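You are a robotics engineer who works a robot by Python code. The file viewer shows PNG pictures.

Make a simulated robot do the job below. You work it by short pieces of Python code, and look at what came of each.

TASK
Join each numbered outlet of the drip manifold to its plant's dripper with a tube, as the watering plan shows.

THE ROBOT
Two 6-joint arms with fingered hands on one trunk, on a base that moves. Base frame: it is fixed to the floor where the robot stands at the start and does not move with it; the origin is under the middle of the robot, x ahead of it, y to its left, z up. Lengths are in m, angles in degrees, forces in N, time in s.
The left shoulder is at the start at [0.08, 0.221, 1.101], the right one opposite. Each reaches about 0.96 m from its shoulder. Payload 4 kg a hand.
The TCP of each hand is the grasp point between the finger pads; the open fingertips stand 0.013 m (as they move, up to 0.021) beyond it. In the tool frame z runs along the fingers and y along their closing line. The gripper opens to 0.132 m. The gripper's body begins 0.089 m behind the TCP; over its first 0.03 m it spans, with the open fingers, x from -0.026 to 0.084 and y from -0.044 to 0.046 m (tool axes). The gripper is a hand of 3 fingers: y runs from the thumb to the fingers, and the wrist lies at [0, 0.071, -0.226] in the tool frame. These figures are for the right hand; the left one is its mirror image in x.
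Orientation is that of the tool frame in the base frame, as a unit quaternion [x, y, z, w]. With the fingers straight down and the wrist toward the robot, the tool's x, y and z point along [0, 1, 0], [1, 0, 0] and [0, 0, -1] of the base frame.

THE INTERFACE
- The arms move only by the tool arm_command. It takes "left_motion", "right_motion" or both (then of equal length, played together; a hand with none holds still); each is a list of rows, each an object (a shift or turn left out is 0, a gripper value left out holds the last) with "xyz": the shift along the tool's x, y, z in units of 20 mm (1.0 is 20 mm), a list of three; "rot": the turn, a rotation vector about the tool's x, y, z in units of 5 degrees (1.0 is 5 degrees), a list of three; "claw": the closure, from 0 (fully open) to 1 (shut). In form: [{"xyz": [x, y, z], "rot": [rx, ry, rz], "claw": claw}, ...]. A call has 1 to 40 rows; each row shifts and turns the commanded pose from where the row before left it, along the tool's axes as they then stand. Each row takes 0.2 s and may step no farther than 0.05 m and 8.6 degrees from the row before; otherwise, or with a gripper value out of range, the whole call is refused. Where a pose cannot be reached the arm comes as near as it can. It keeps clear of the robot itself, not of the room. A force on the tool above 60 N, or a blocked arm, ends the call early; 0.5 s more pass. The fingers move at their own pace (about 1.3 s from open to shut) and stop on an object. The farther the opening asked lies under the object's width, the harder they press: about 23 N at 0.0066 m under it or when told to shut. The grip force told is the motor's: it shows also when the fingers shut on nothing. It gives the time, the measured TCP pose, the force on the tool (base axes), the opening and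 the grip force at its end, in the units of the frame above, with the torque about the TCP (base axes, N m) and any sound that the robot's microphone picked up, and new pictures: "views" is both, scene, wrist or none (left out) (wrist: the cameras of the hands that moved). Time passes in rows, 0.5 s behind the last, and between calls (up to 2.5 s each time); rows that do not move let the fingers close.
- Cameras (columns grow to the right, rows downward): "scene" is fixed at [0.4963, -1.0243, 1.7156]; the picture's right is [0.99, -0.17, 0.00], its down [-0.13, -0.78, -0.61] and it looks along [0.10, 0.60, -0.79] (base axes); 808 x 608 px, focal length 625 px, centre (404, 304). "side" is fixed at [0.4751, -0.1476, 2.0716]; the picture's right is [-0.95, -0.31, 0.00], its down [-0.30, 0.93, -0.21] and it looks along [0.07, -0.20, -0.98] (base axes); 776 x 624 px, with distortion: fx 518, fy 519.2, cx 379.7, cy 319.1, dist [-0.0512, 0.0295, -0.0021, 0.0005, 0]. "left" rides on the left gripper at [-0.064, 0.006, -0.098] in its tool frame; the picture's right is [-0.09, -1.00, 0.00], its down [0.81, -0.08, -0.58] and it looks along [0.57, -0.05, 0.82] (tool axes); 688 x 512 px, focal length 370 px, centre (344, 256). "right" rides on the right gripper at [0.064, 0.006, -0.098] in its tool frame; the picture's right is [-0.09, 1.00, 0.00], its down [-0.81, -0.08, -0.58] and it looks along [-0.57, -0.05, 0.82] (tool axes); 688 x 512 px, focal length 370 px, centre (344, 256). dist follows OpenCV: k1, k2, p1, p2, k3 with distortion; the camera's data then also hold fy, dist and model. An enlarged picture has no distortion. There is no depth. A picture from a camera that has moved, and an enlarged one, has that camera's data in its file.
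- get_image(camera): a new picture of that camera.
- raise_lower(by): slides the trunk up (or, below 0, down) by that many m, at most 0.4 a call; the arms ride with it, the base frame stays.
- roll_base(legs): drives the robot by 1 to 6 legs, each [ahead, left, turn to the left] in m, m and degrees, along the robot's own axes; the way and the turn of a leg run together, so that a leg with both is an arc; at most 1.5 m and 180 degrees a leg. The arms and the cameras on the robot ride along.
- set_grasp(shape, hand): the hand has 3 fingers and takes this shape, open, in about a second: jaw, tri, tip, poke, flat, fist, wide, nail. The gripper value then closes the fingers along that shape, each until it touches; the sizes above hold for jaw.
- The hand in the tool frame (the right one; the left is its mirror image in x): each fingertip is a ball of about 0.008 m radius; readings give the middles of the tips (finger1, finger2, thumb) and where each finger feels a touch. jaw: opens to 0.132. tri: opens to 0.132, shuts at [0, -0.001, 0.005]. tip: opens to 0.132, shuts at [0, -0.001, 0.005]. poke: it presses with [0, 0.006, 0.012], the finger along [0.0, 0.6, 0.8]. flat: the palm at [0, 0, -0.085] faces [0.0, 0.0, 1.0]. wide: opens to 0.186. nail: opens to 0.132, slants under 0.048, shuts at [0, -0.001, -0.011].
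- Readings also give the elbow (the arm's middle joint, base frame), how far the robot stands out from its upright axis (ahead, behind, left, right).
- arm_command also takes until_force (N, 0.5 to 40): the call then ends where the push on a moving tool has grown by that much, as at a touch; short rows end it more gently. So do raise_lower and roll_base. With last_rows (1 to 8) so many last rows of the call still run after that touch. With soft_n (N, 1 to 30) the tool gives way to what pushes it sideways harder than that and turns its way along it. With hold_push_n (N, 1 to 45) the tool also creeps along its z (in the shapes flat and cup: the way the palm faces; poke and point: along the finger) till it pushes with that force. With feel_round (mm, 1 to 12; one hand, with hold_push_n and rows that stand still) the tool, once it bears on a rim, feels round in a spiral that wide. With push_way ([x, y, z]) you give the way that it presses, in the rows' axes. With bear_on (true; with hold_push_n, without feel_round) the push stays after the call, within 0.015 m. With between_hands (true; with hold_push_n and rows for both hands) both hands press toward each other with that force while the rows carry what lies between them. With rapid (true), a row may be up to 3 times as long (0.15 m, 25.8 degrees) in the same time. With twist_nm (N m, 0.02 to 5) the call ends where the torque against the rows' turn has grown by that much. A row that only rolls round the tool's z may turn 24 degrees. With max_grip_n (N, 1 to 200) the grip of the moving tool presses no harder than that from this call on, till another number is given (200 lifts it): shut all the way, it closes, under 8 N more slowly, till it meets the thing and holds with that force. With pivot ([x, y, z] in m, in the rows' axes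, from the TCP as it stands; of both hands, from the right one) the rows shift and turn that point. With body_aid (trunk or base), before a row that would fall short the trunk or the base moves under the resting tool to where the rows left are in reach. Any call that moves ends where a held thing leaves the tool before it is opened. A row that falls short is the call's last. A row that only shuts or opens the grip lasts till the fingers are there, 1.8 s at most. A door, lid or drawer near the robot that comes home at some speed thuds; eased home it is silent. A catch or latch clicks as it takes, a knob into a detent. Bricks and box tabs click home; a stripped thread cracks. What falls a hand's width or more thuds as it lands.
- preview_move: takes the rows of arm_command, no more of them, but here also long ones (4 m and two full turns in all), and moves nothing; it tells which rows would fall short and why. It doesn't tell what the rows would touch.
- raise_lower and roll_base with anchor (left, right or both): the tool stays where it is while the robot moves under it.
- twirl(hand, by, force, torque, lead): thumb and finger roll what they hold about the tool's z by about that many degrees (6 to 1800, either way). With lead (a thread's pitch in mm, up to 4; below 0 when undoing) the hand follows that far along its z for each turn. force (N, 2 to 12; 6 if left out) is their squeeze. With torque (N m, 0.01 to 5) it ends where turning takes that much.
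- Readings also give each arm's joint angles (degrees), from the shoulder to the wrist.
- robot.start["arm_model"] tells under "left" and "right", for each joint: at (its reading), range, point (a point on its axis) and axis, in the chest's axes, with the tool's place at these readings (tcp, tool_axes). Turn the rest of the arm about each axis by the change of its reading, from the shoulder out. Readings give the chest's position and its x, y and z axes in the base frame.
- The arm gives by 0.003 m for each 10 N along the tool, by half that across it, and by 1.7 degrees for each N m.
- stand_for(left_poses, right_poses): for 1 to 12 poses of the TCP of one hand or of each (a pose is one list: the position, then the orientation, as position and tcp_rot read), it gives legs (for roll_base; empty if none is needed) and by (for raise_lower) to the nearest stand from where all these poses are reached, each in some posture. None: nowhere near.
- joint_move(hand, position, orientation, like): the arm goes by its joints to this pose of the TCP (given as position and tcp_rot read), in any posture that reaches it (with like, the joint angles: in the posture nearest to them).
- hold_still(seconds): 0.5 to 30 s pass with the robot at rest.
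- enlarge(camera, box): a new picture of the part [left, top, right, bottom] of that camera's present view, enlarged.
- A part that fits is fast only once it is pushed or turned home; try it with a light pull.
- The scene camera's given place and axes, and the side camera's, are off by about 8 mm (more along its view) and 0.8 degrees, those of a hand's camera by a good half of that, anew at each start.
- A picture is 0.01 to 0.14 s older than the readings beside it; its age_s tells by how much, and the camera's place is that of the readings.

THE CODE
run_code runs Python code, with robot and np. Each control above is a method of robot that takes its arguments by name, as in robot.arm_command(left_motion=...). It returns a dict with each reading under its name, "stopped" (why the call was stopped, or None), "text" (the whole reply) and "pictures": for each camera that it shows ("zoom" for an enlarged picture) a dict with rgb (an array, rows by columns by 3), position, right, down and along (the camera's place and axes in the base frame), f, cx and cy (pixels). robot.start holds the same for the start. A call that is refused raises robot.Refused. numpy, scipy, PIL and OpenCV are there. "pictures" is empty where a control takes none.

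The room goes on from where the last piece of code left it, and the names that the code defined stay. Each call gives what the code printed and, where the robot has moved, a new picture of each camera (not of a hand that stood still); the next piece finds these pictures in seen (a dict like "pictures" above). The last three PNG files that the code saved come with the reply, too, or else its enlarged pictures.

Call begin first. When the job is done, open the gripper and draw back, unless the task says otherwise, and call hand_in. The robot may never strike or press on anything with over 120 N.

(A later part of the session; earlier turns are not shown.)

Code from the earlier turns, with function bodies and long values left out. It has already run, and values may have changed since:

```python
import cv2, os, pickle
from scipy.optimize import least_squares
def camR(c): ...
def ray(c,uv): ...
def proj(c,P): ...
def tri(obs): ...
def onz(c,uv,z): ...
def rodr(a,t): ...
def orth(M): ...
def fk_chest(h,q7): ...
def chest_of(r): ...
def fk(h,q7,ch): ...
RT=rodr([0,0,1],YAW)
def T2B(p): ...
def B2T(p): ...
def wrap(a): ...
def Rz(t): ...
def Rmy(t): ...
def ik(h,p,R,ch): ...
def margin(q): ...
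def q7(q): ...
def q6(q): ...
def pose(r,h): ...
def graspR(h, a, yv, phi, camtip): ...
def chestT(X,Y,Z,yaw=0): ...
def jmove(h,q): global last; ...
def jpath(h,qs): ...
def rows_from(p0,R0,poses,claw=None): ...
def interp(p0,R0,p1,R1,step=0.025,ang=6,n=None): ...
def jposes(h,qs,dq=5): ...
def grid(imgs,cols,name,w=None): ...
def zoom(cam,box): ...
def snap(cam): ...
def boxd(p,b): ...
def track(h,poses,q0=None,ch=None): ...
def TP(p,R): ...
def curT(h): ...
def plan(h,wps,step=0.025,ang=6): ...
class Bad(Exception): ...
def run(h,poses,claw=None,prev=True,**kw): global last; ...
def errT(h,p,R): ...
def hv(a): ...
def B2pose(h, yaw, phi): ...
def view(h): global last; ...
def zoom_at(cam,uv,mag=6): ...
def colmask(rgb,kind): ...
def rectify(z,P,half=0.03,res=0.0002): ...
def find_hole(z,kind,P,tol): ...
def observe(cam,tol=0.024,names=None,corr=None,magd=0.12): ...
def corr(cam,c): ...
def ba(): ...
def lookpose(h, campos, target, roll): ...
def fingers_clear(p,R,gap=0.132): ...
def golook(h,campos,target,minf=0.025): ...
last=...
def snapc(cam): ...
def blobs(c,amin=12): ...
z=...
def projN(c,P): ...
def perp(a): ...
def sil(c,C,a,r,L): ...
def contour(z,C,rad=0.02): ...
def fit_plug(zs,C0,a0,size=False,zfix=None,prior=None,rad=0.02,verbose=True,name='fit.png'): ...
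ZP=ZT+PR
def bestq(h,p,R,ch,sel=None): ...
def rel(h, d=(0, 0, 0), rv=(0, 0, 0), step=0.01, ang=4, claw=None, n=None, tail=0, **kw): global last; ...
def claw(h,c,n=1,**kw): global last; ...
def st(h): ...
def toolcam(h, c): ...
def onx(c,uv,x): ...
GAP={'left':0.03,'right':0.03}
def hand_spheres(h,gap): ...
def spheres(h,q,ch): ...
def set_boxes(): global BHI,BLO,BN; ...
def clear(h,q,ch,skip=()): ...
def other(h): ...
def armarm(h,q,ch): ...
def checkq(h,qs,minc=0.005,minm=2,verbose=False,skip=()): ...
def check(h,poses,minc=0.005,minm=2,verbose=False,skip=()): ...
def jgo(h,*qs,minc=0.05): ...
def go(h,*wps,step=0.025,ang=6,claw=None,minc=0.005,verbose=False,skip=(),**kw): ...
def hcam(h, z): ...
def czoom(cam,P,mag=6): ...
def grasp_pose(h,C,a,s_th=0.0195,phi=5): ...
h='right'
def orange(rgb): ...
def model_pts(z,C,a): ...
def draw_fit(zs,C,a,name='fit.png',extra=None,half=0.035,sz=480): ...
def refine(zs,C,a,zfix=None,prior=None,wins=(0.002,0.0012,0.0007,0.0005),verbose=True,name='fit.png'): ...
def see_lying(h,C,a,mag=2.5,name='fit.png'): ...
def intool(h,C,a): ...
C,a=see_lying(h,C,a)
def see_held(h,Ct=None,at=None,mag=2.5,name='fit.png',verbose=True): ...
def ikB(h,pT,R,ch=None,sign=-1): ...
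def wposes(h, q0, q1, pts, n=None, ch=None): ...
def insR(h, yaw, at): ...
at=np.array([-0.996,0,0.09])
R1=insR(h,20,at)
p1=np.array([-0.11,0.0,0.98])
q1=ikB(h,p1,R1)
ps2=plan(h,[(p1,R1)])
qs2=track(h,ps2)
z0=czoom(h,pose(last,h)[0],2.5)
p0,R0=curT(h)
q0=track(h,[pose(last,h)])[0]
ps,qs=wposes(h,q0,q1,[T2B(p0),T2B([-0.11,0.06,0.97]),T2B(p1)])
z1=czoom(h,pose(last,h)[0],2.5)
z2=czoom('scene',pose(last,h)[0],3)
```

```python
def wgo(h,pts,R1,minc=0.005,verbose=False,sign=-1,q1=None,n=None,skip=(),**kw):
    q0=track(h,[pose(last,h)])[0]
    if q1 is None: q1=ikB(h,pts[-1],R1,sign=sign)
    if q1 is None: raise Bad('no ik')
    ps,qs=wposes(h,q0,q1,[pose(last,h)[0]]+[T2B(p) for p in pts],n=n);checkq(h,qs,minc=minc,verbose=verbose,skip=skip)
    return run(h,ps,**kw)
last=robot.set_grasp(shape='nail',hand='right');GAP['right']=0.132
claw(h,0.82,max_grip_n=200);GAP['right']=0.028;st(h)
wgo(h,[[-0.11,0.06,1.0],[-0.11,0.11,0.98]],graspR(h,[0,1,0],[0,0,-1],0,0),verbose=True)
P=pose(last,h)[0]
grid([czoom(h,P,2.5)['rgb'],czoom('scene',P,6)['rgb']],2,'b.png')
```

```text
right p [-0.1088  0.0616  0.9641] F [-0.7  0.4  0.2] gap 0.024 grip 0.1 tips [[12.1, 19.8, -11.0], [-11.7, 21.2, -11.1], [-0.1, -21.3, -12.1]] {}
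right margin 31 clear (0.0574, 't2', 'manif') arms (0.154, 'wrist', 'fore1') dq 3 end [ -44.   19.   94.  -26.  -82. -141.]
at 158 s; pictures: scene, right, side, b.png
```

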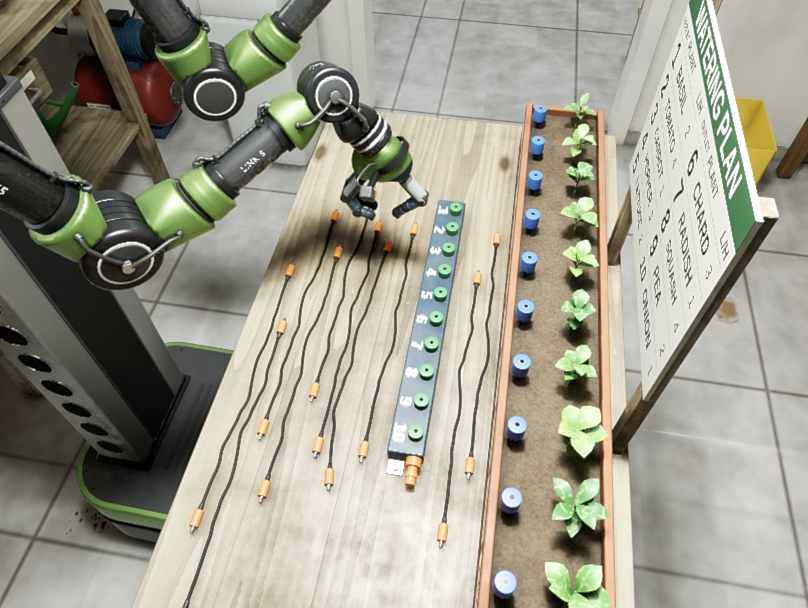

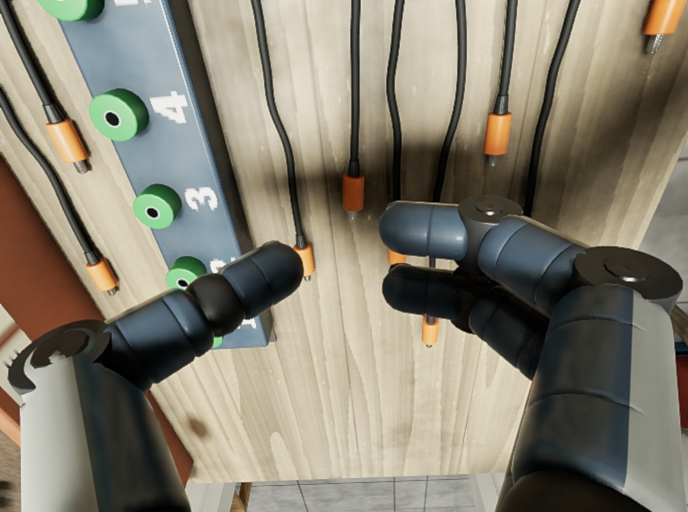

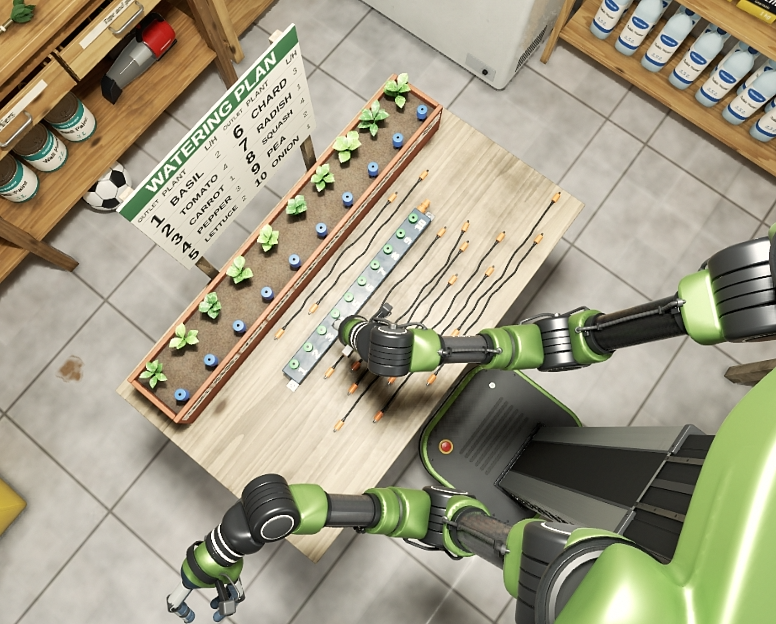

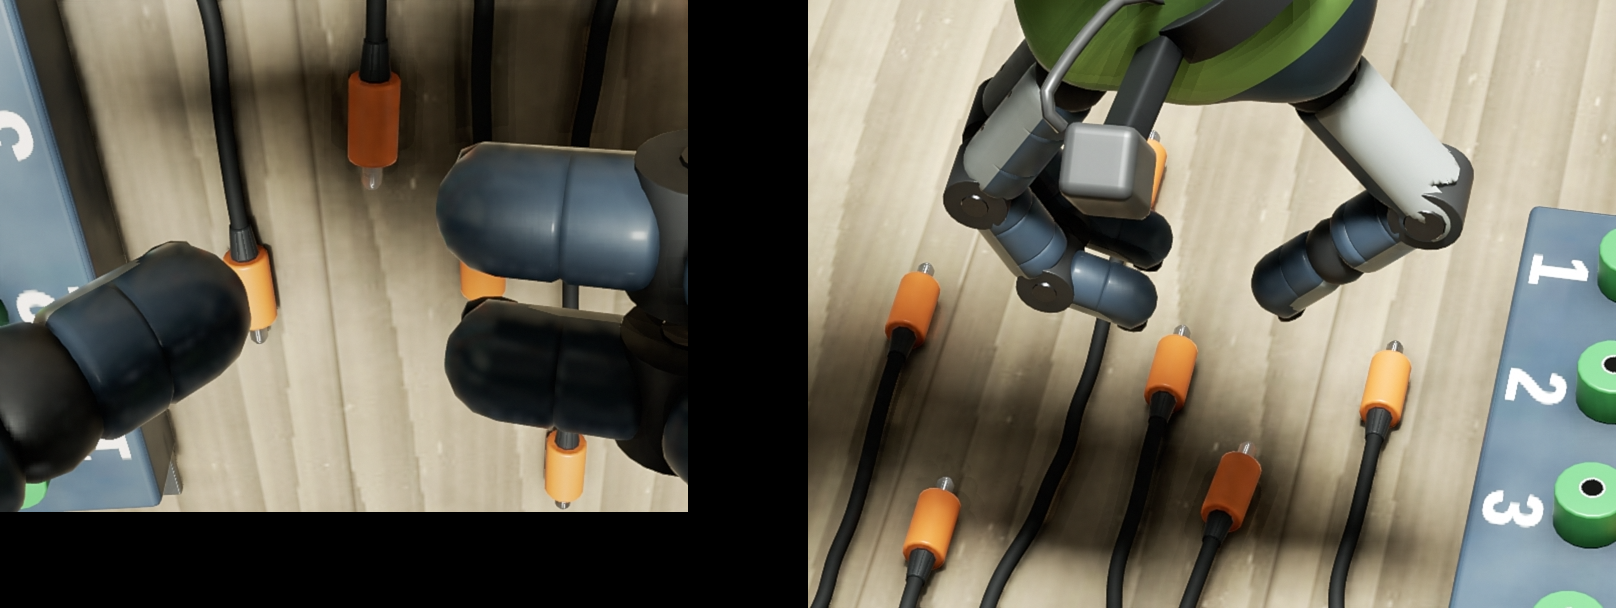

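```python
def golook(h,campos,target,minc=0.02,rolls=range(0,360,10),verbose=True):
    best=None;ch=chest_of(last);q0=track(h,[pose(last,h)])[0];cands=[]
    for roll in rolls:
        p,R=lookpose(h,np.array(campos,float),target,roll)
        for q in ik(h,*TP(p,R),ch):
            if q[4]*q0[4]<0 or abs(q[4])<12 or margin(q)<5: continue
            if clear(h,q,ch)[0]<minc or armarm(h,q,ch)[0]<0.03: continue
            cands.append((np.abs(q-q0).sum()*0.03-min(margin(q),25),roll,q,p,R))
    for _,roll,q,p,R in sorted(cands,key=lambda c:c[0]):
        try:
            ps,qs=wposes(h,q0,q,[pose(last,h)[0],T2B(p)]);checkq(h,qs,minc=min(minc,clear(h,q0,ch)[0]-0.001),verbose=verbose)
            run(h,ps);return True
        except Bad as e: continue
    print('no look pose',len(cands));return False
go('right',([-0.11,0.11,1.02],graspR('right',[0,1,0],[0,0,-1],0,0)))
PT=curT('right')[0]
golook('left',PT+[0,0.20,0.012],PT+[0,0,0.01])
ims=[czoom('left',T2B(PT),4)['rgb']]
claw('right',0.92);ims.append(czoom('left',T2B(PT),4)['rgb']);st('right')
last=robot.set_grasp(shape='jaw',hand='right');claw('right',0.92);ims.append(czoom('left',T2B(PT),4)['rgb']);st('right')
grid(ims,3,'b.png')
```

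```text
left margin 29 clear (-0.0331, 'wrist', 'table') arms (0.046, 'f0', 'f0') dq 6 end [  26.   -1.  108. -112.   75.  -13.]
left margin 30 clear (-0.0366, 'wrist', 'table') arms (0.046, 'f0', 'f0') dq 6 end [  25.    2.  107. -119.   80.   -3.]
left margin 29 clear (-0.0297, 'wrist', 'table') arms (0.046, 'f0', 'f0') dq 6 end [  28.   -4.  108. -104.   71.  -25.]
left margin 29 clear (-0.0272, 'wrist', 'table') arms (0.046, 'f0', 'f0') dq 5 end [ 29.  -6. 107. -95.  70. -37.]
left margin 29 clear (-0.0263, 'wrist', 'table') arms (0.046, 'f0', 'f0') dq 5 end [ 30.  -8. 105. -85.  70. -51.]
left margin 29 clear (-0.04, 'wrist', 'table') arms (0.047, 'f0', 'f0') dq 6 end [  24.    5.  105. -124.   85.    6.]
left margin 29 clear (-0.0282, 'wrist', 'table') arms (0.047, 'f0', 'f0') dq 5 end [ 30.  -8. 101. -76.  72. -64.]
left margin 29 clear (-0.0309, 'wrist', 'table') arms (0.047, 'f0', 'f0') dq 5 end [ 30.  -8.  97. -68.  76. -77.]
left margin 29 clear (-0.0344, 'wrist', 'table') arms (0.048, 'f0', 'f0') dq 4 end [ 30.  -7.  92. -61.  82. -88.]
left margin 24 clear (-0.043, 'wrist', 'table') arms (0.048, 'f0', 'f0') dq 6 end [  23.    9.  102. -128.   91.   14.]
left margin 26 clear (-0.0382, 'wrist', 'table') arms (0.05, 'f0', 'f0') dq 4 end [ 30.  -5.  86. -55.  89. -99.]
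left margin 18 clear (-0.0457, 'wrist', 'table') arms (0.048, 'f0', 'f1') dq 5 end [  21.   12.   98. -132.   97.   20.]
left margin 18 clear (-0.0422, 'wrist', 'table') arms (0.051, 'f0', 'f0') dq 4 end [  29.   -3.   80.  -51.   97. -109.]
left margin 13 clear (-0.0479, 'wrist', 'table') arms (0.05, 'f0', 'f1') dq 5 end [  20.   15.   93. -135.  102.   26.]
left margin 8 clear (-0.0499, 'wrist', 'table') arms (0.051, 'f0', 'f1') dq 5 end [  20.   19.   88. -137.  107.   31.]
no look pose 15
right p [-0.1095  0.1103  1.0189] F [ 0.3 -0.5 -0.7] gap 0.0101 grip 0.1 tips [[11.1, 12.6, -10.4], [-11.9, 12.0, -12.8], [-0.5, -13.5, -13.3]] {}
right p [-0.1095  0.1103  1.0189] F [ 0.5  0.6 -0.2] gap 0.0111 grip 0.1 tips [[12.1, 13.0, 5.5], [-11.6, 13.6, 4.9], [0.2, -13.4, 4.3]] {}
at 164 s; pictures: scene, right, side
```

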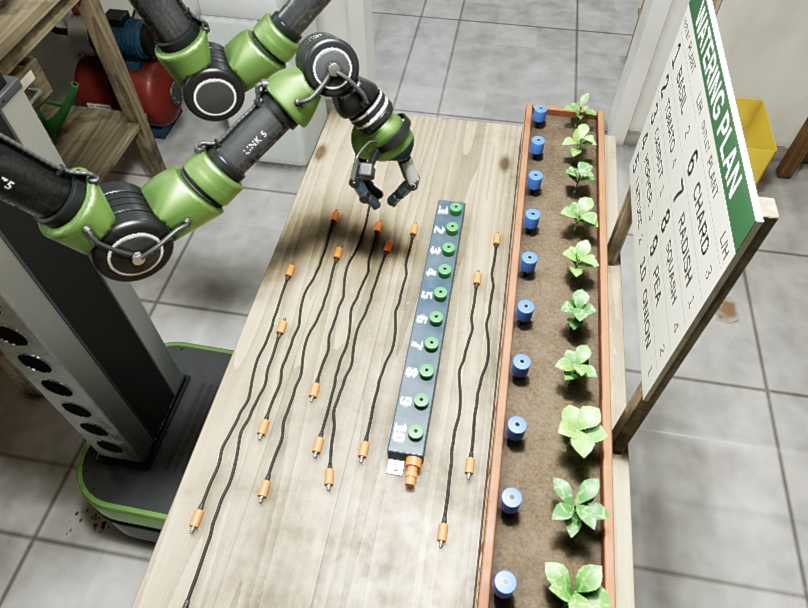

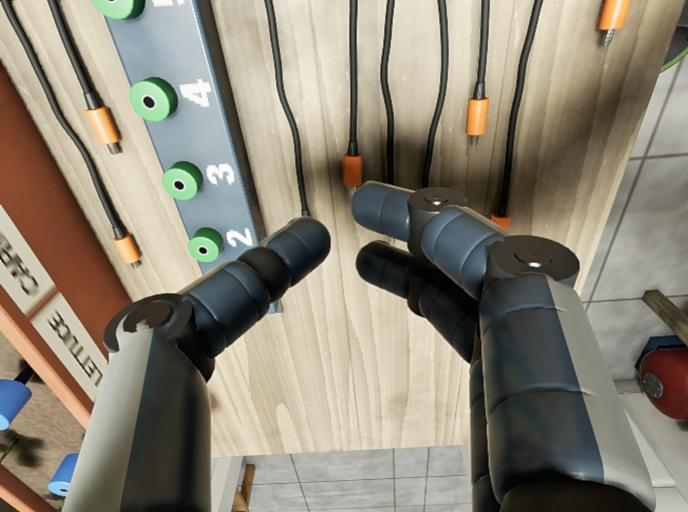

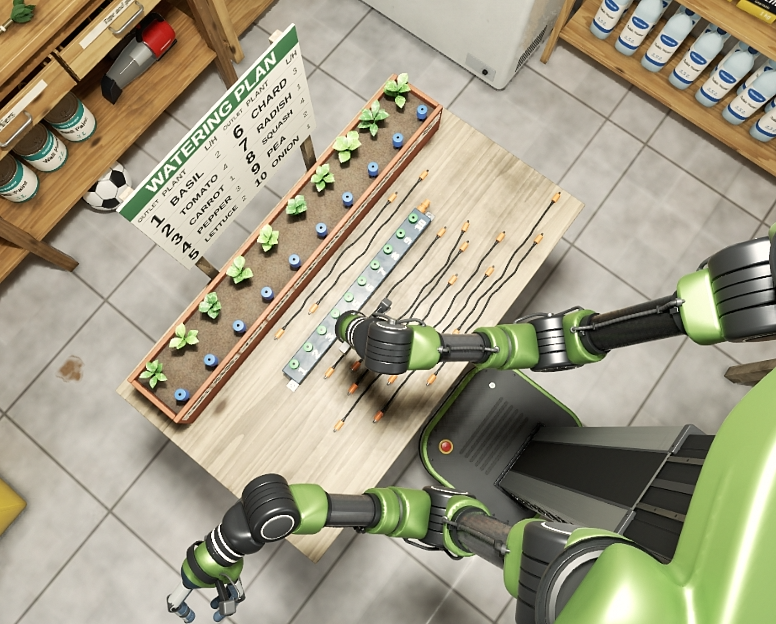

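```python
def checkq(h,qs,minc=0.005,minm=2,verbose=False,skip=(),quiet=False):
    ch=chest_of(last)
    m=min(margin(q) for q in qs);c=min(clear(h,q,ch,skip) for q in qs);aa=min(armarm(h,q,ch) for q in qs)
    dq=np.abs(np.diff(np.vstack([q6(last[h+'_joint angles']),qs]),axis=0)).max()
    bad=m<minm or c[0]<minc or dq>30 or aa[0]<0.02
    msg='%s margin %d clear %s arms %s dq %d end %s'%(h,round(m),c,aa,round(dq),np.round(qs[-1]))
    if bad: raise Bad(msg)
    if verbose: print(msg)
jgo('left',[30,10,118,100,25,0],[30,10,115,80,-30,0],[30,5,112,80,-65,0])
PT=curT('right')[0]
golook('left',PT+[0,0.20,0.012],PT+[0,0,0.01])
ims=[czoom('left',T2B(PT),4)['rgb']];st('right')
last=robot.set_grasp(shape='nail',hand='right');claw('right',0.82);ims.append(czoom('left',T2B(PT),4)['rgb']);st('right')
claw('right',0.92);ims.append(czoom('left',T2B(PT),4)['rgb']);st('right')
grid(ims,3,'b.png')
```

```text
left None [0.7155, 0.2154, 1.3398] [30.5, 9.8, 0.0, 118.4, 100.6, 24.7, -0.3] 165.2
left None [0.8078, 0.0247, 1.3801] [30.3, 9.6, 0.0, 115.8, 79.5, -30.5, 0.8] 167.9
left None [0.7912, -0.1068, 1.2549] [30.2, 4.5, 0.0, 112.8, 80.2, -65.2, 0.3] 169.3
left margin 26 clear (0.1223, 'f0', 'manif') arms (0.046, 'f0', 'f0') dq 5 end [ 30.  -7. 105.  95. -70. 129.]
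right p [-0.1095  0.1103  1.0189] F [-0.3  0.2  0.3] gap 0.011 grip 0.1 tips [[12.1, 13.0, 5.5], [-11.6, 13.6, 4.9], [0.2, -13.4, 4.3]] {}
right p [-0.1095  0.1103  1.0189] F [ 0.3 -0.2  0.1] gap 0.0225 grip 0.1 tips [[11.8, 18.1, -11.6], [-11.6, 18.4, -12.0], [-0.1, -18.2, -12.8]] {}
right p [-0.1095  0.1103  1.0189] F [ 0.1 -0.3 -0.4] gap 0.0092 grip 0.1 tips [[12.4, 13.6, -10.9], [-11.6, 12.1, -10.7], [0.0, -11.2, -12.2]] {}
at 179 s; pictures: scene, left, side
```

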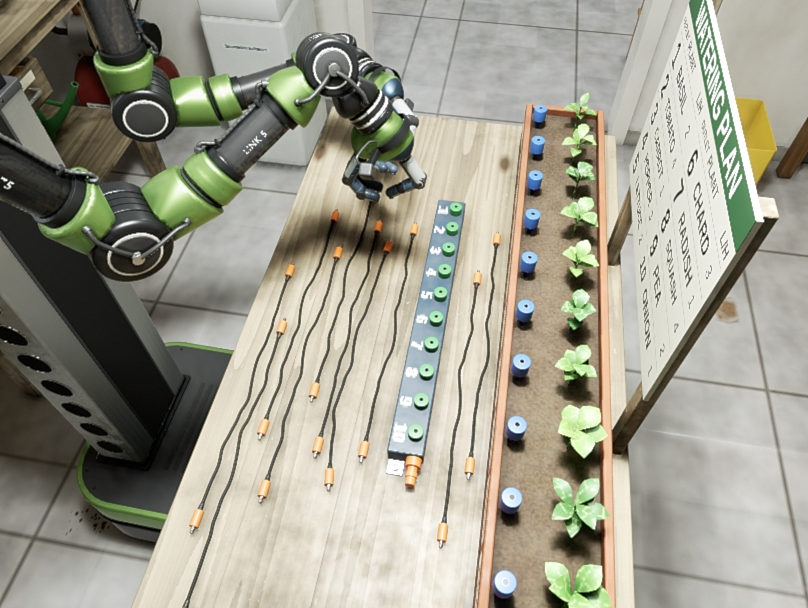

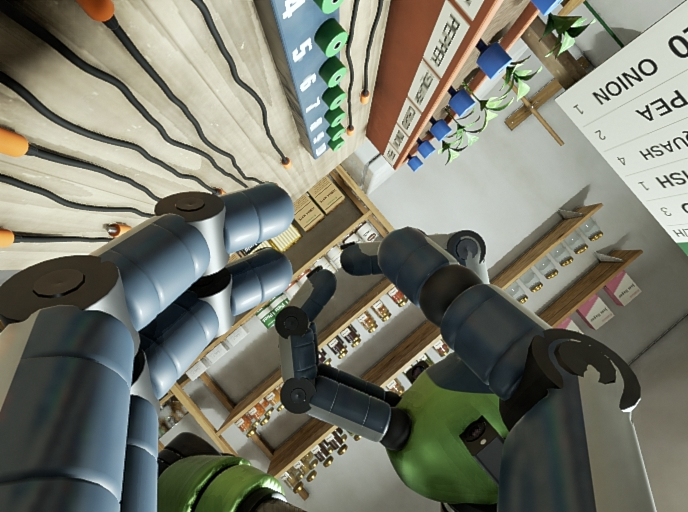

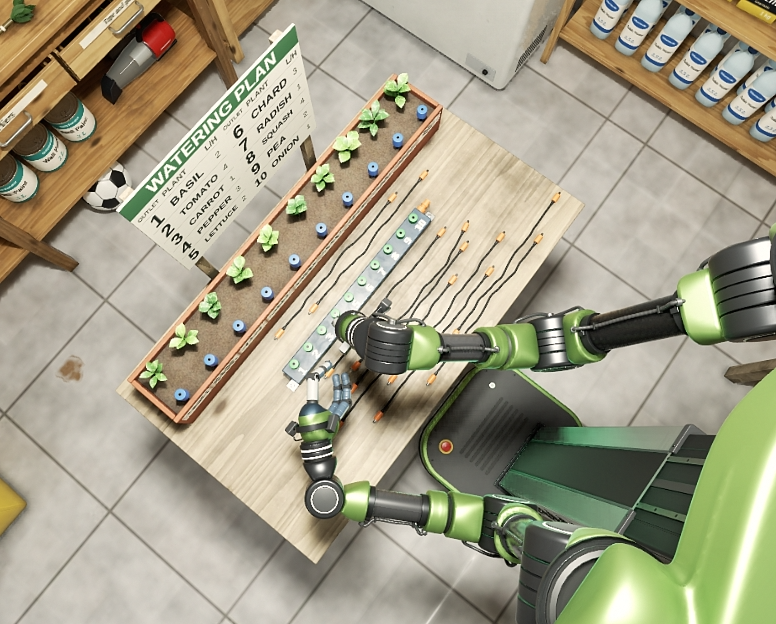

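```python
def ortho(z,O,ex,ey,half=0.025,n=600,gamma=0.6,gridmm=5):
    g=(np.arange(n)-(n-1)/2)*2*half/n;X,Y=np.meshgrid(g,g);W=O+X[...,None]*ex+Y[...,None]*ey
    q=(W-z['position'])@camR(z).T
    im=cv2.remap(np.asarray(z['rgb'],np.uint8),(z['cx']+z['f']*q[...,0]/q[...,2]-.5).astype(np.float32),(z['cy']+z['f']*q[...,1]/q[...,2]-.5).astype(np.float32),cv2.INTER_CUBIC)
    im=(255*(im/255.)**gamma).astype(np.uint8)
    if gridmm:
        for a_ in np.arange(-int(half*1000/gridmm),int(half*1000/gridmm)+1)*gridmm/1000:
            for b_ in np.arange(-int(half*1000/gridmm),int(half*1000/gridmm)+1)*gridmm/1000:
                cv2.circle(im,(int(n/2+a_/half*n/2),int(n/2+b_/half*n/2)),3 if abs(a_)+abs(b_)<1e-9 else 1,(255,0,0),-1)
    return im
claw('left',0.3);GAP['left']=0.09
ims=[]
p,R=pose(last,'right')
ims.append(ortho(czoom('left',p,4),p-0.01*R[:,2],R[:,1],R[:,2],half=0.035))
claw('right',0.82);ims.append(ortho(czoom('left',p,4),p-0.01*R[:,2],R[:,1],R[:,2],half=0.035))
last=robot.set_grasp(shape='jaw',hand='right');claw('right',0.92);ims.append(ortho(czoom('left',p,4),p-0.01*R[:,2],R[:,1],R[:,2],half=0.035))
grid(ims,3,'b.png')
```

```text
at 186 s; pictures: scene, left, side, b.png
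```

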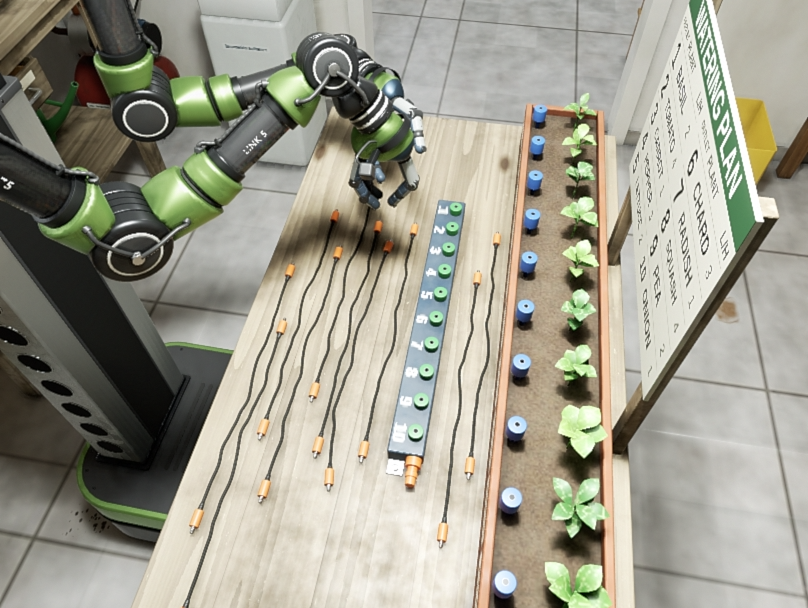

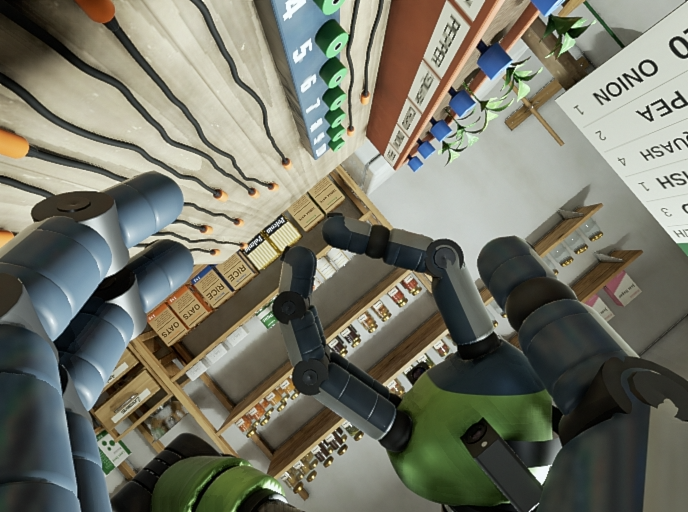

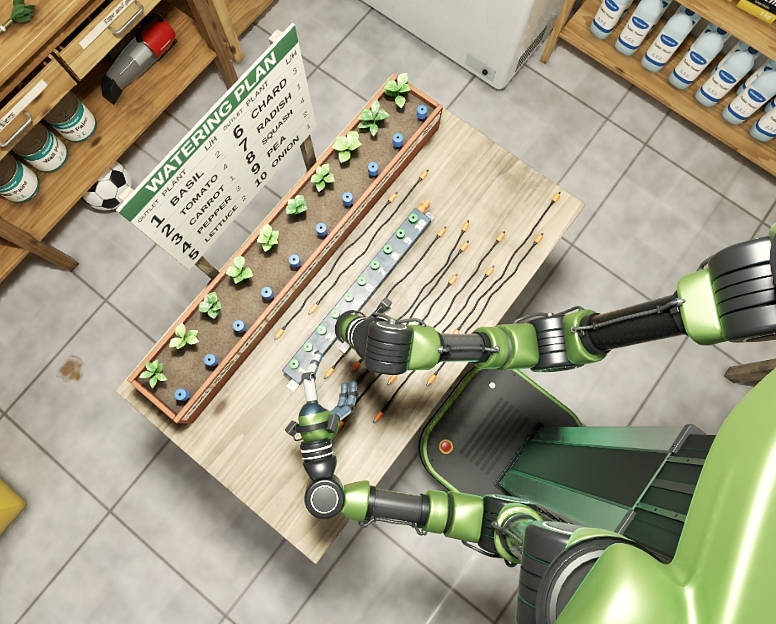

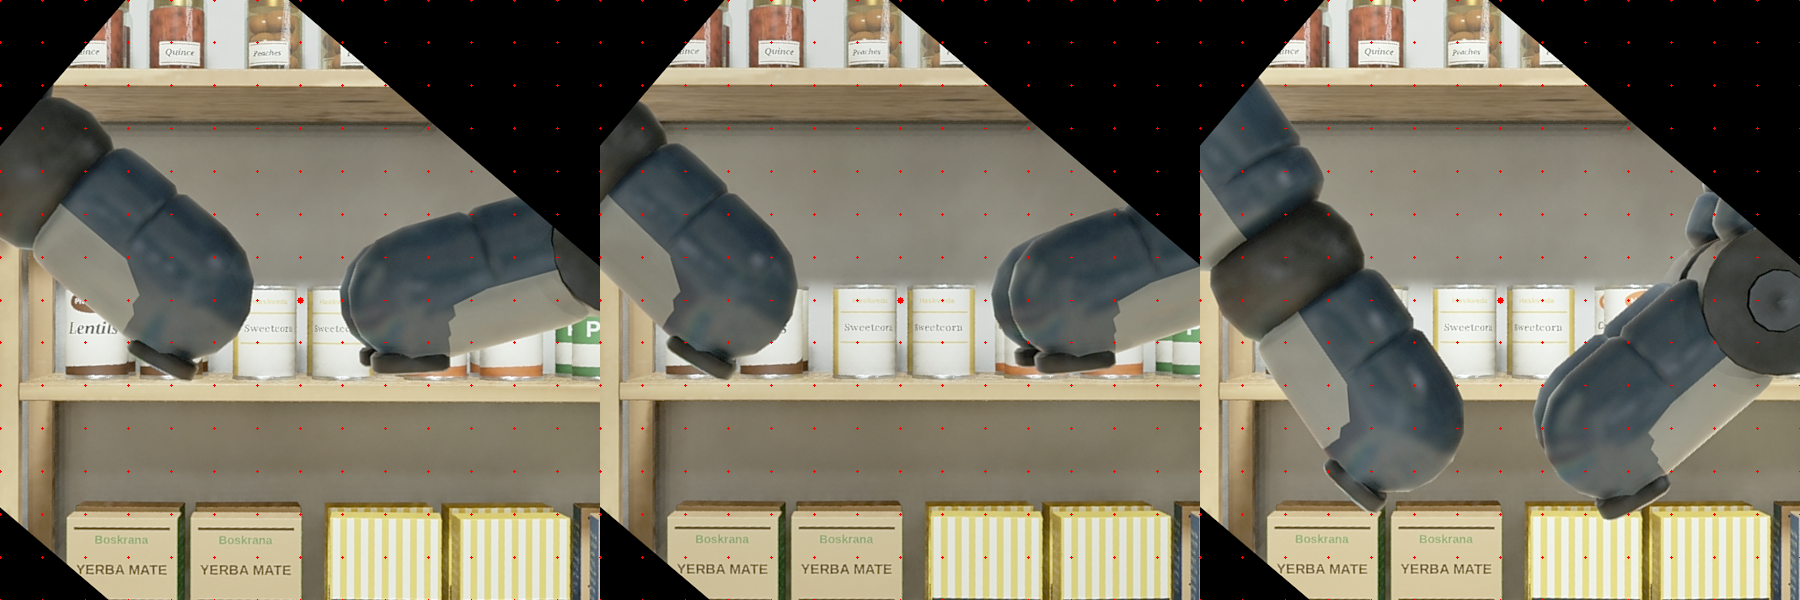

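```python
claw('left',0.8);GAP['left']=0.028
wgo('left',[[-0.13,0.30,1.12],[-0.12,0.40,1.12]],insR('left',-20,np.array([1.,0,0])),verbose=True)
def pick_weak(h,C,a,s_th=0.011,phi=0,grip=5,op=0.82,hover=0.06):
    global last
    if abs(last[h+'_finger_gap']-0.132*(1-op))>0.004: claw(h,op)
    GAP[h]=0.132*(1-op)
    def gp(C,a):
        pg,Rg=grasp_pose(h,C,a,s_th,phi);pg[2]+=0.002;return pg,Rg
    pg,Rg=gp(C,a)
    go(h,(pg+[0,0,hover],Rg),(pg+[0,0,0.022],Rg),step=0.015)
    C,a=see_lying(h,C,a);pg,Rg=gp(C,a)
    go(h,(pg+[0,0,0.007],Rg),step=0.006,ang=3,minc=0.002)
    C,a=see_lying(h,C,a);pg,Rg=gp(C,a);e,er=errT(h,pg+[0,0,0.007],Rg);print('err',e,er)
    if np.abs(e[:2]).max()>0.7 or np.abs(er).max()>1.5: rel(h,[-e[0]/1000,-e[1]/1000,-0.002],-er,step=0.003)
    rel(h,[0,0,-0.012],step=0.001,until_force=3);st(h)
    last=robot.arm_command(**{h+'_motion':[{'claw':1.0}]+[{}]*3},max_grip_n=grip,hold_push_n=3);st(h)
    return C,a
h='right'
C=T2B([-0.117,0.145,ZP]);a=RT@[0,1,0]
z=czoom(h,C,4);C,a=fit_plug([z],C,a,zfix=ZP,rad=0.02)
C,a=pick_weak(h,C,a)
rel(h,[0,-0.003,0.04],step=0.006);st(h)
grid([czoom(h,pose(last,h)[0],2.5)['rgb'],czoom('scene',pose(last,h)[0],5)['rgb']],2,'b.png')
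```

```text
Traceback (most recent call last):
  File "code38", line 3, in <module>
    wgo('left',[[-0.13,0.30,1.12],[-0.12,0.40,1.12]],insR('left',-20,np.array([1.,0,0])),verbose=True)
    ~~~^^^^^^^^^^^^^^^^^^^^^^^^^^^^^^^^^^^^^^^^^^^^^^^^^^^^^^^^^^^^^^^^^^^^^^^^^^^^^^^^^^^^^^^^^^^^^^^
  File "code34", line 6, in wgo
    ps,qs=wposes(h,q0,q1,[pose(last,h)[0]]+[T2B(p) for p in pts],n=n);checkq(h,qs,minc=minc,verbose=verbose,skip=skip)
                                                                      ~~~~~~^^^^^^^^^^^^^^^^^^^^^^^^^^^^^^^^^^^^^^^^^^
  File "code36", line 8, in checkq
    if bad: raise Bad(msg)
            ^^^^^^^^^^^^^^
Bad: left margin 1 clear (0.1251, 'f0', 'manif') arms (0.051, 'f0', 'f0') dq 5 end [  56.    2.  102.   96. -114.   15.]
at 187 s; pictures: scene, left, side
```

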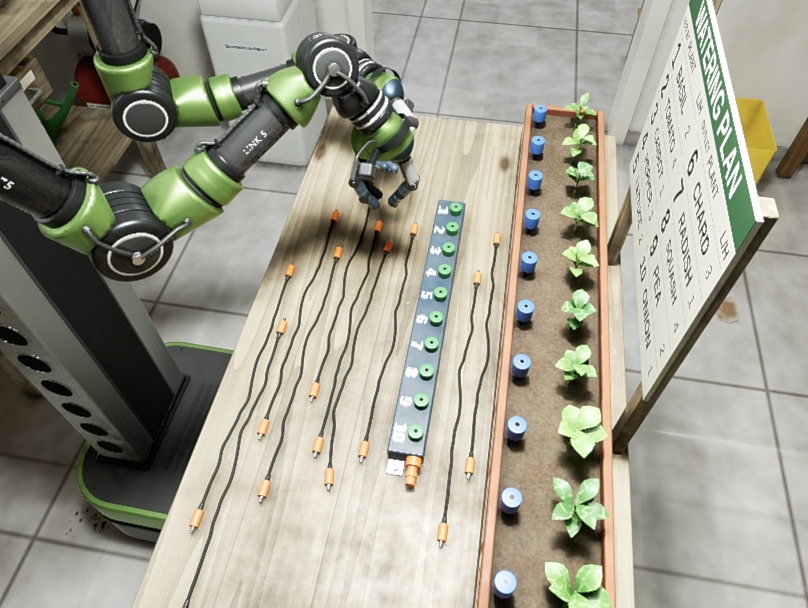

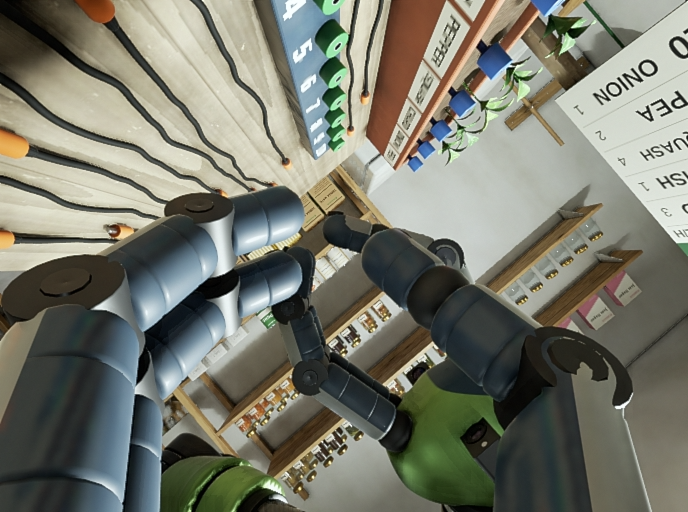

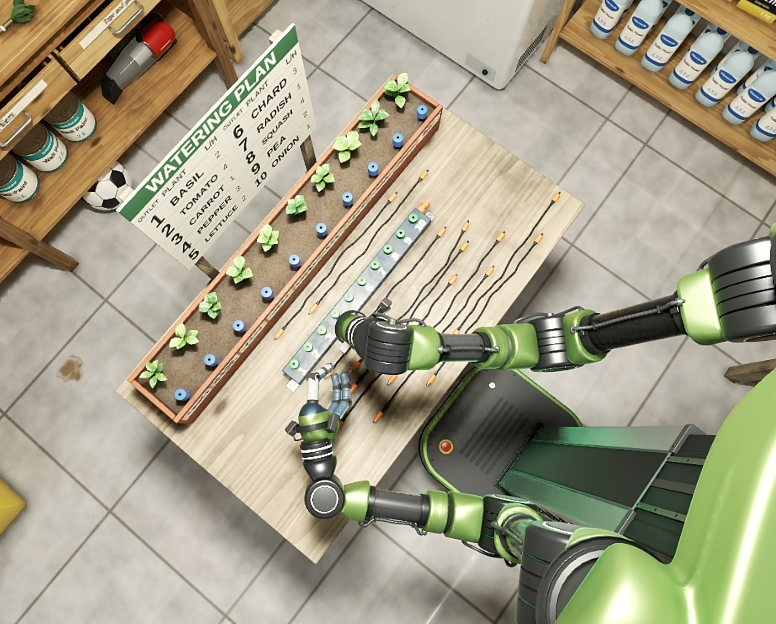

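```python
p,R=curT('left');go('left',(p+[0.02,0.13,0.0],rodr([0,0,1],np.radians(20))@R),verbose=True)
def pick_weak(h,C,a,s_th=0.011,phi=0,grip=5,op=0.82,hover=0.06):
    global last
    if abs(last[h+'_finger_gap']-0.132*(1-op))>0.004: claw(h,op)
    GAP[h]=0.132*(1-op)
    def gp(C,a):
        pg,Rg=grasp_pose(h,C,a,s_th,phi);pg[2]+=0.002;return pg,Rg
    pg,Rg=gp(C,a)
    go(h,(pg+[0,0,hover],Rg),(pg+[0,0,0.022],Rg),step=0.015)
    C,a=see_lying(h,C,a);pg,Rg=gp(C,a)
    go(h,(pg+[0,0,0.007],Rg),step=0.006,ang=3,minc=0.002)
    C,a=see_lying(h,C,a);pg,Rg=gp(C,a);e,er=errT(h,pg+[0,0,0.007],Rg);print('err',e,er)
    if np.abs(e[:2]).max()>0.7 or np.abs(er).max()>1.5: rel(h,[-e[0]/1000,-e[1]/1000,-0.002],-er,step=0.003)
    rel(h,[0,0,-0.012],step=0.001,until_force=3);st(h)
    last=robot.arm_command(**{h+'_motion':[{'claw':1.0}]+[{}]*3},max_grip_n=grip,hold_push_n=3);st(h)
    return C,a
h='right'
C=T2B([-0.117,0.145,ZP]);a=RT@[0,1,0]
z=czoom(h,C,4);C,a=fit_plug([z],C,a,zfix=ZP,rad=0.02)
C,a=pick_weak(h,C,a)
rel(h,[0,-0.003,0.04],step=0.006);st(h)
grid([czoom(h,pose(last,h)[0],2.5)['rgb'],czoom('scene',pose(last,h)[0],5)['rgb']],2,'b.png')
```

```text
left margin 42 clear (0.1157, 'f0', 'manif') arms (0.063, 'f0', 'f0') dq 3 end [ 43.  -6. 103.  94. -63. 128.]
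plug C [-0.1139  0.1425  0.8665] a [0.094 0.996 0.004] inl [0.85]
refined C [-0.1145  0.1422  0.8665] a [0.095 0.995 0.   ] inl [60]
refined C [-0.1151  0.1417  0.8665] a [0.094 0.996 0.   ] inl [60]
err [0.3 0.9 0.6] [-0.11  0.23 -0.31]
stopped: stopped in row 10 (right hand): the force on the tool changed by as much as was asked; the commanded pose now lies on the row's line, as far along as the tool got
right p [-0.1147  0.141   0.8762] F [0.6 0.2 2. ] gap 0.0222 grip 0.1 tips [[11.8, 19.8, 6.1], [-11.5, 19.6, 5.7], [0.2, -20.5, 4.1]] {}
right p [-0.1153  0.1428  0.8741] F [-0.7 -0.   2.8] gap 0.0096 grip 4.5 tips [[11.8, 12.6, 4.7], [-11.4, 11.7, 4.7], [-0.6, -12.6, 4.2]] {'right_touch': [[0.0089, 0.0063, 0.0063], [-0.0109, 0.0075, 0.0106], [0.0003, -0.0075, 0.0062]]}
right p [-0.1149  0.1381  0.9126] F [-0.4  0.4 -0.5] gap 0.0088 grip 5.5 tips [[11.8, 12.6, 4.7], [-11.4, 11.7, 4.7], [-0.6, -12.6, 4.2]] {'right_touch': [[0.0089, 0.0064, 0.0063], [-0.0102, 0.006, 0.0063], [0.0, -0.006, 0.006]]}
at 200 s; pictures: scene, right, left, side, fit.png, b.png
```

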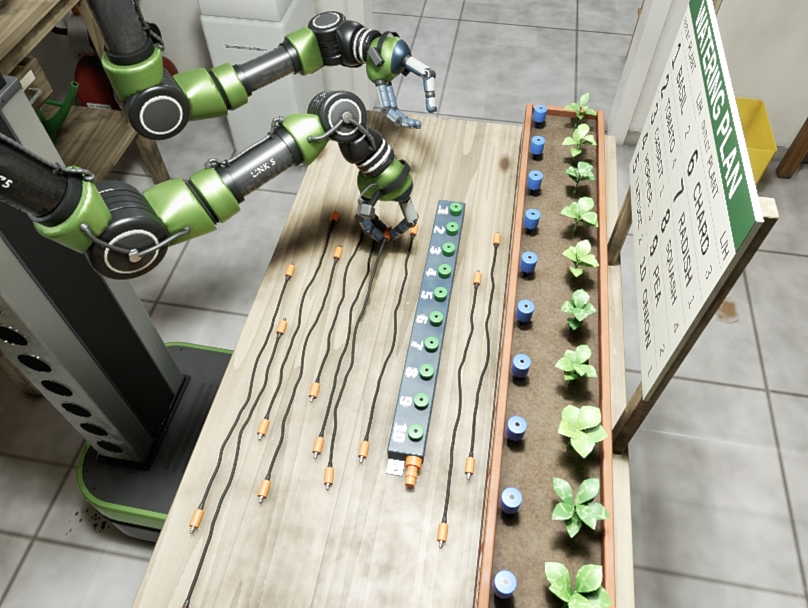

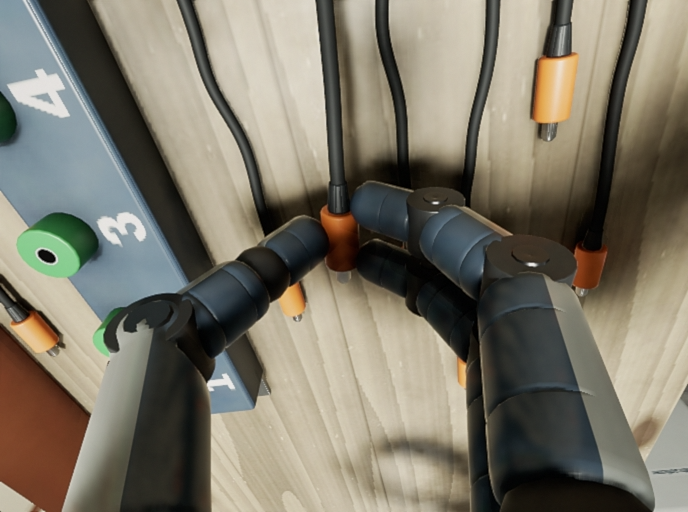

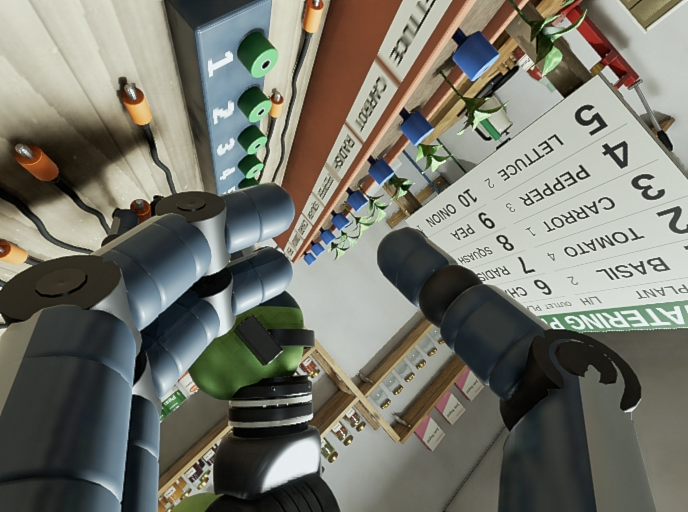

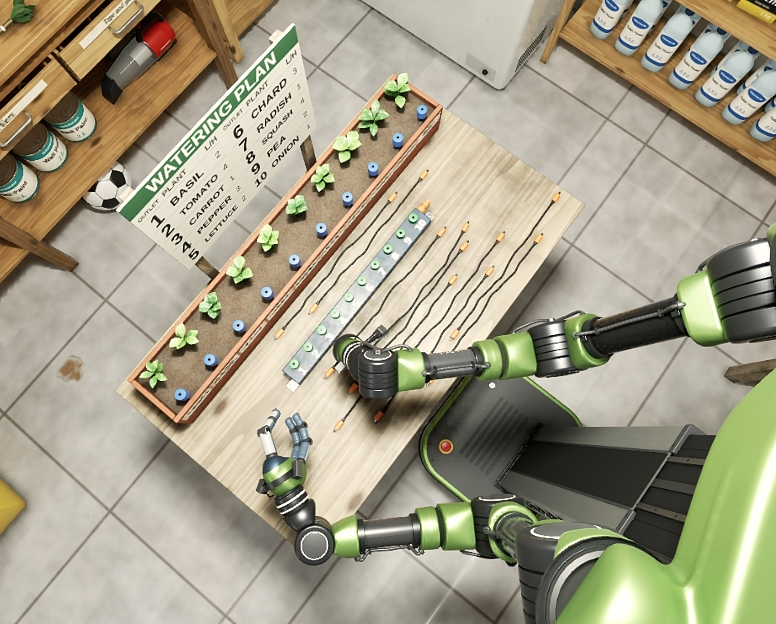

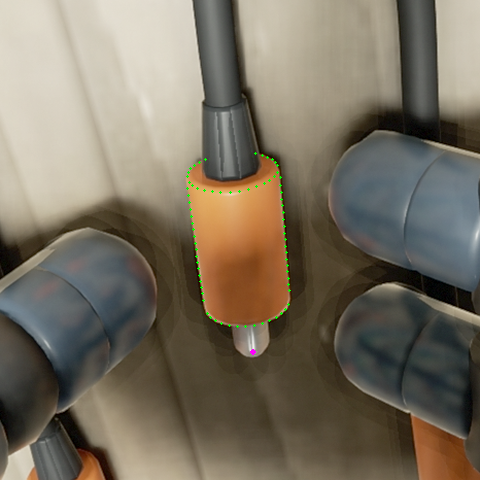

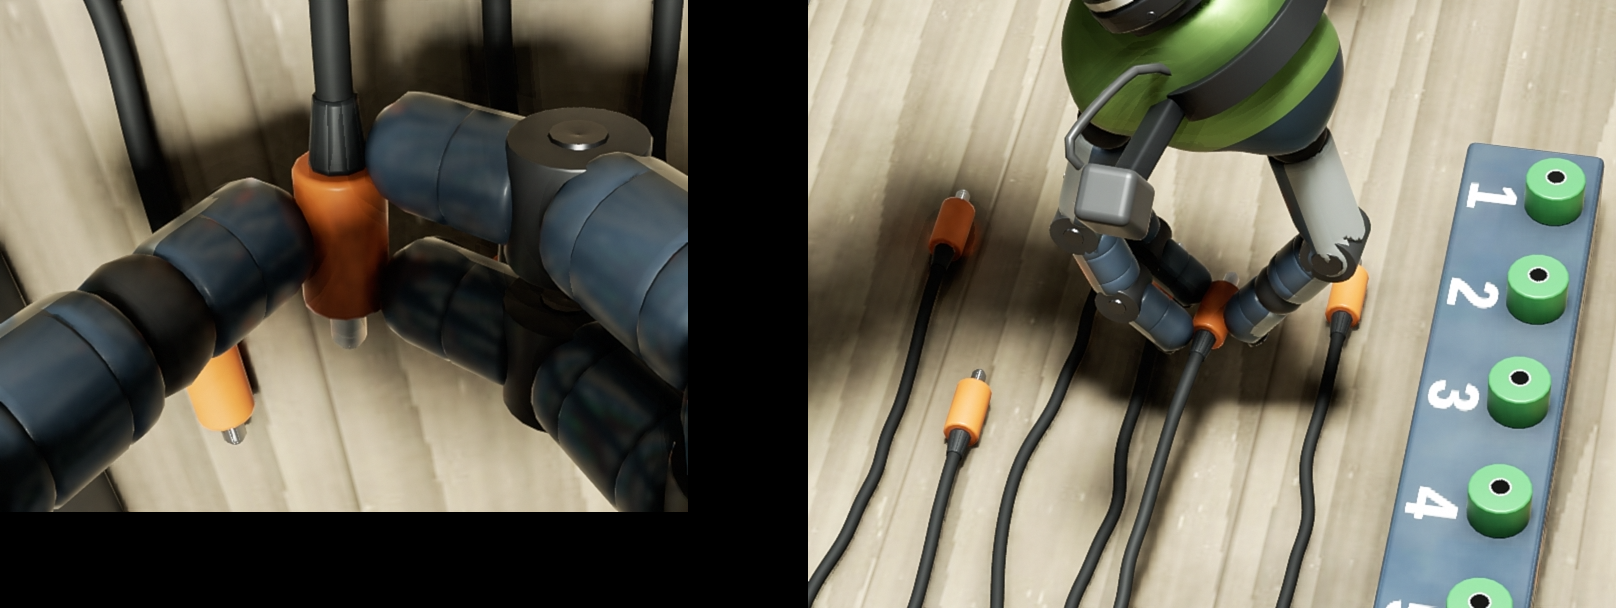

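```python
Rp=curT(h)[1]
def tipup(deg): return rodr([1,0,0],np.radians(deg))@Rp
go(h,([-0.12,0.10,1.0],tipup(35)),step=0.01,ang=3,verbose=True);st(h)
go(h,([-0.13,0.03,1.10],tipup(60)),step=0.01,ang=3,verbose=True);st(h)
```

```text
right margin 37 clear (0.0461, 'f0', 'table') arms (0.134, 'ring', 'f0') dq 3 end [ -30.    5.  110.    1.  -66. -132.]
right p [-0.1204  0.1002  0.9998] F [-0.2 -0.7 -0.3] gap 0.0087 grip 5.0 tips [[11.9, 11.3, 5.4], [-11.8, 11.0, 4.8], [-0.6, -12.6, 4.2]] {'right_touch': [[0.0079, 0.0057, 0.0063], [-0.011, 0.0048, 0.0063], [-0.0004, -0.0076, 0.0069]]}
right margin 25 clear (0.1159, 't0', 'manif') arms (0.188, 'f0', 'f0') dq 3 end [ -10.   -1.  122.   34.  -66. -139.]
right p [-0.129   0.0289  1.1006] F [ 0.5  0.5 -0.1] gap 0.0087 grip 4.8 tips [[11.9, 11.3, 5.4], [-11.8, 11.0, 4.8], [-0.6, -12.6, 4.2]] {'right_touch': [[0.0071, 0.0058, 0.0055], [-0.0113, 0.0055, 0.0059], [-0.0004, -0.0066, 0.0072]]}
at 206 s; pictures: scene, right, side
```

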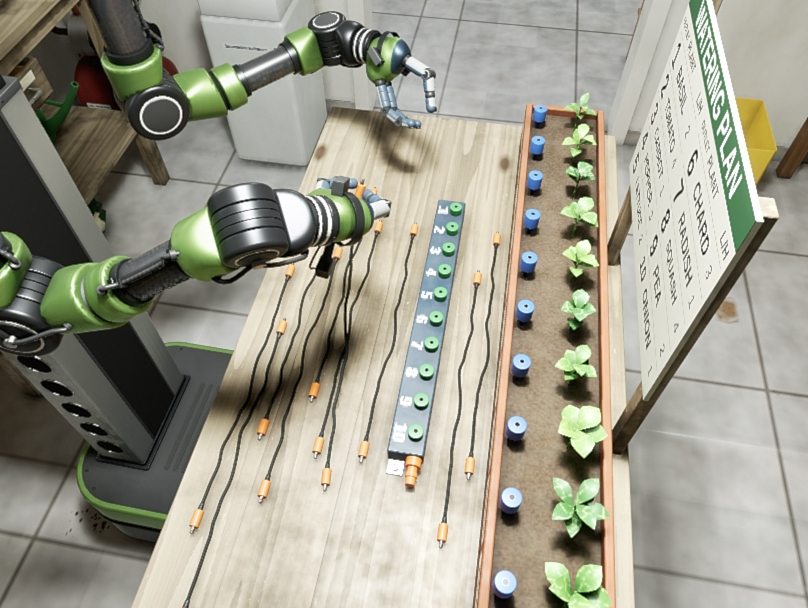

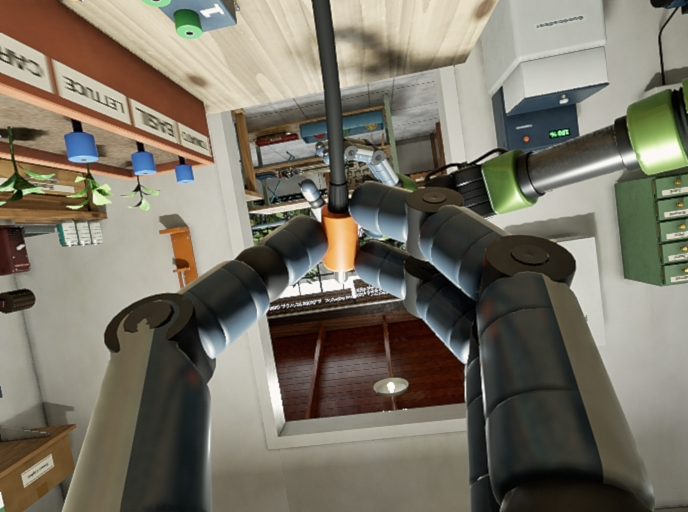

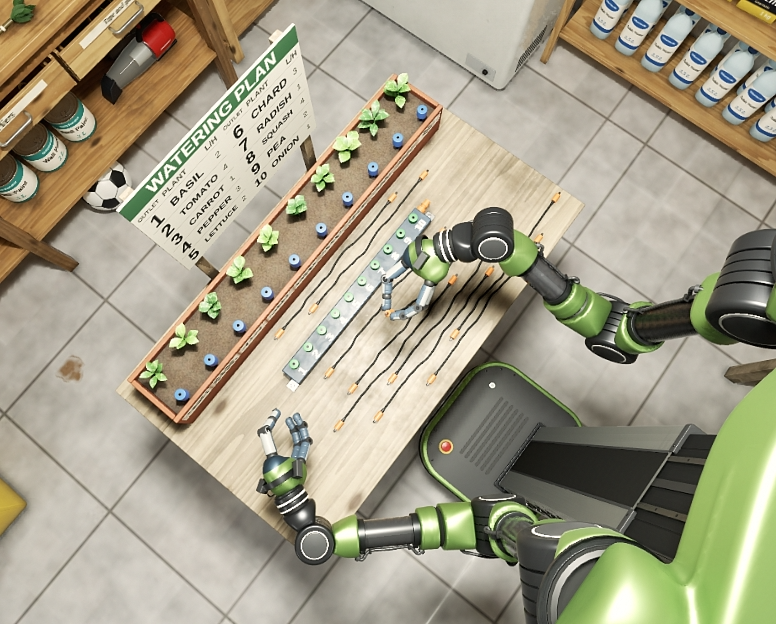

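```python
for cp in ([-0.40,0.15,1.06],[-0.38,0.22,1.08],[-0.33,0.25,1.08],[0.08,0.25,1.15]):
    if golook('left',cp,[-0.12,-0.06,0.99]): break
claw('left',0.0);GAP['left']=0.132
c=hcam('left',snap('left'))
im=ortho(c,T2B([-0.125,-0.1,0.98]),RT@[0,-1,0],np.array([0,0,-1.]),half=0.22,n=880,gamma=0.8,gridmm=20)
grid([im],1,'b.png');st('right')
```

```text
left margin 23 clear (0.1187, 'wrist', 'table') arms (0.129, 't0', 'f0') dq 5 end [ -2. -41. 101. 129. -84. -37.]
left margin 20 clear (0.1064, 'wrist', 'table') arms (0.13, 't0', 'f0') dq 5 end [ 12. -39. 101. 115. -95. -35.]
left margin 9 clear (0.1212, 'f2', 'table') arms (0.108, 'cam', 'f0') dq 3 end [ -81.  -41.  106. -141.  -78.  -87.]
right p [-0.1288  0.0293  1.1008] F [ 0.2  0.1 -1.1] gap 0.0088 grip 5.1 tips [[11.9, 11.3, 5.4], [-11.8, 11.0, 4.8], [-0.6, -12.6, 4.2]] {'right_touch': [[0.0074, 0.0066, 0.0073], [-0.0112, 0.0051, 0.0062], [-0.0001, -0.0073, 0.007]]}
at 225 s; pictures: scene, left, side, b.png
```

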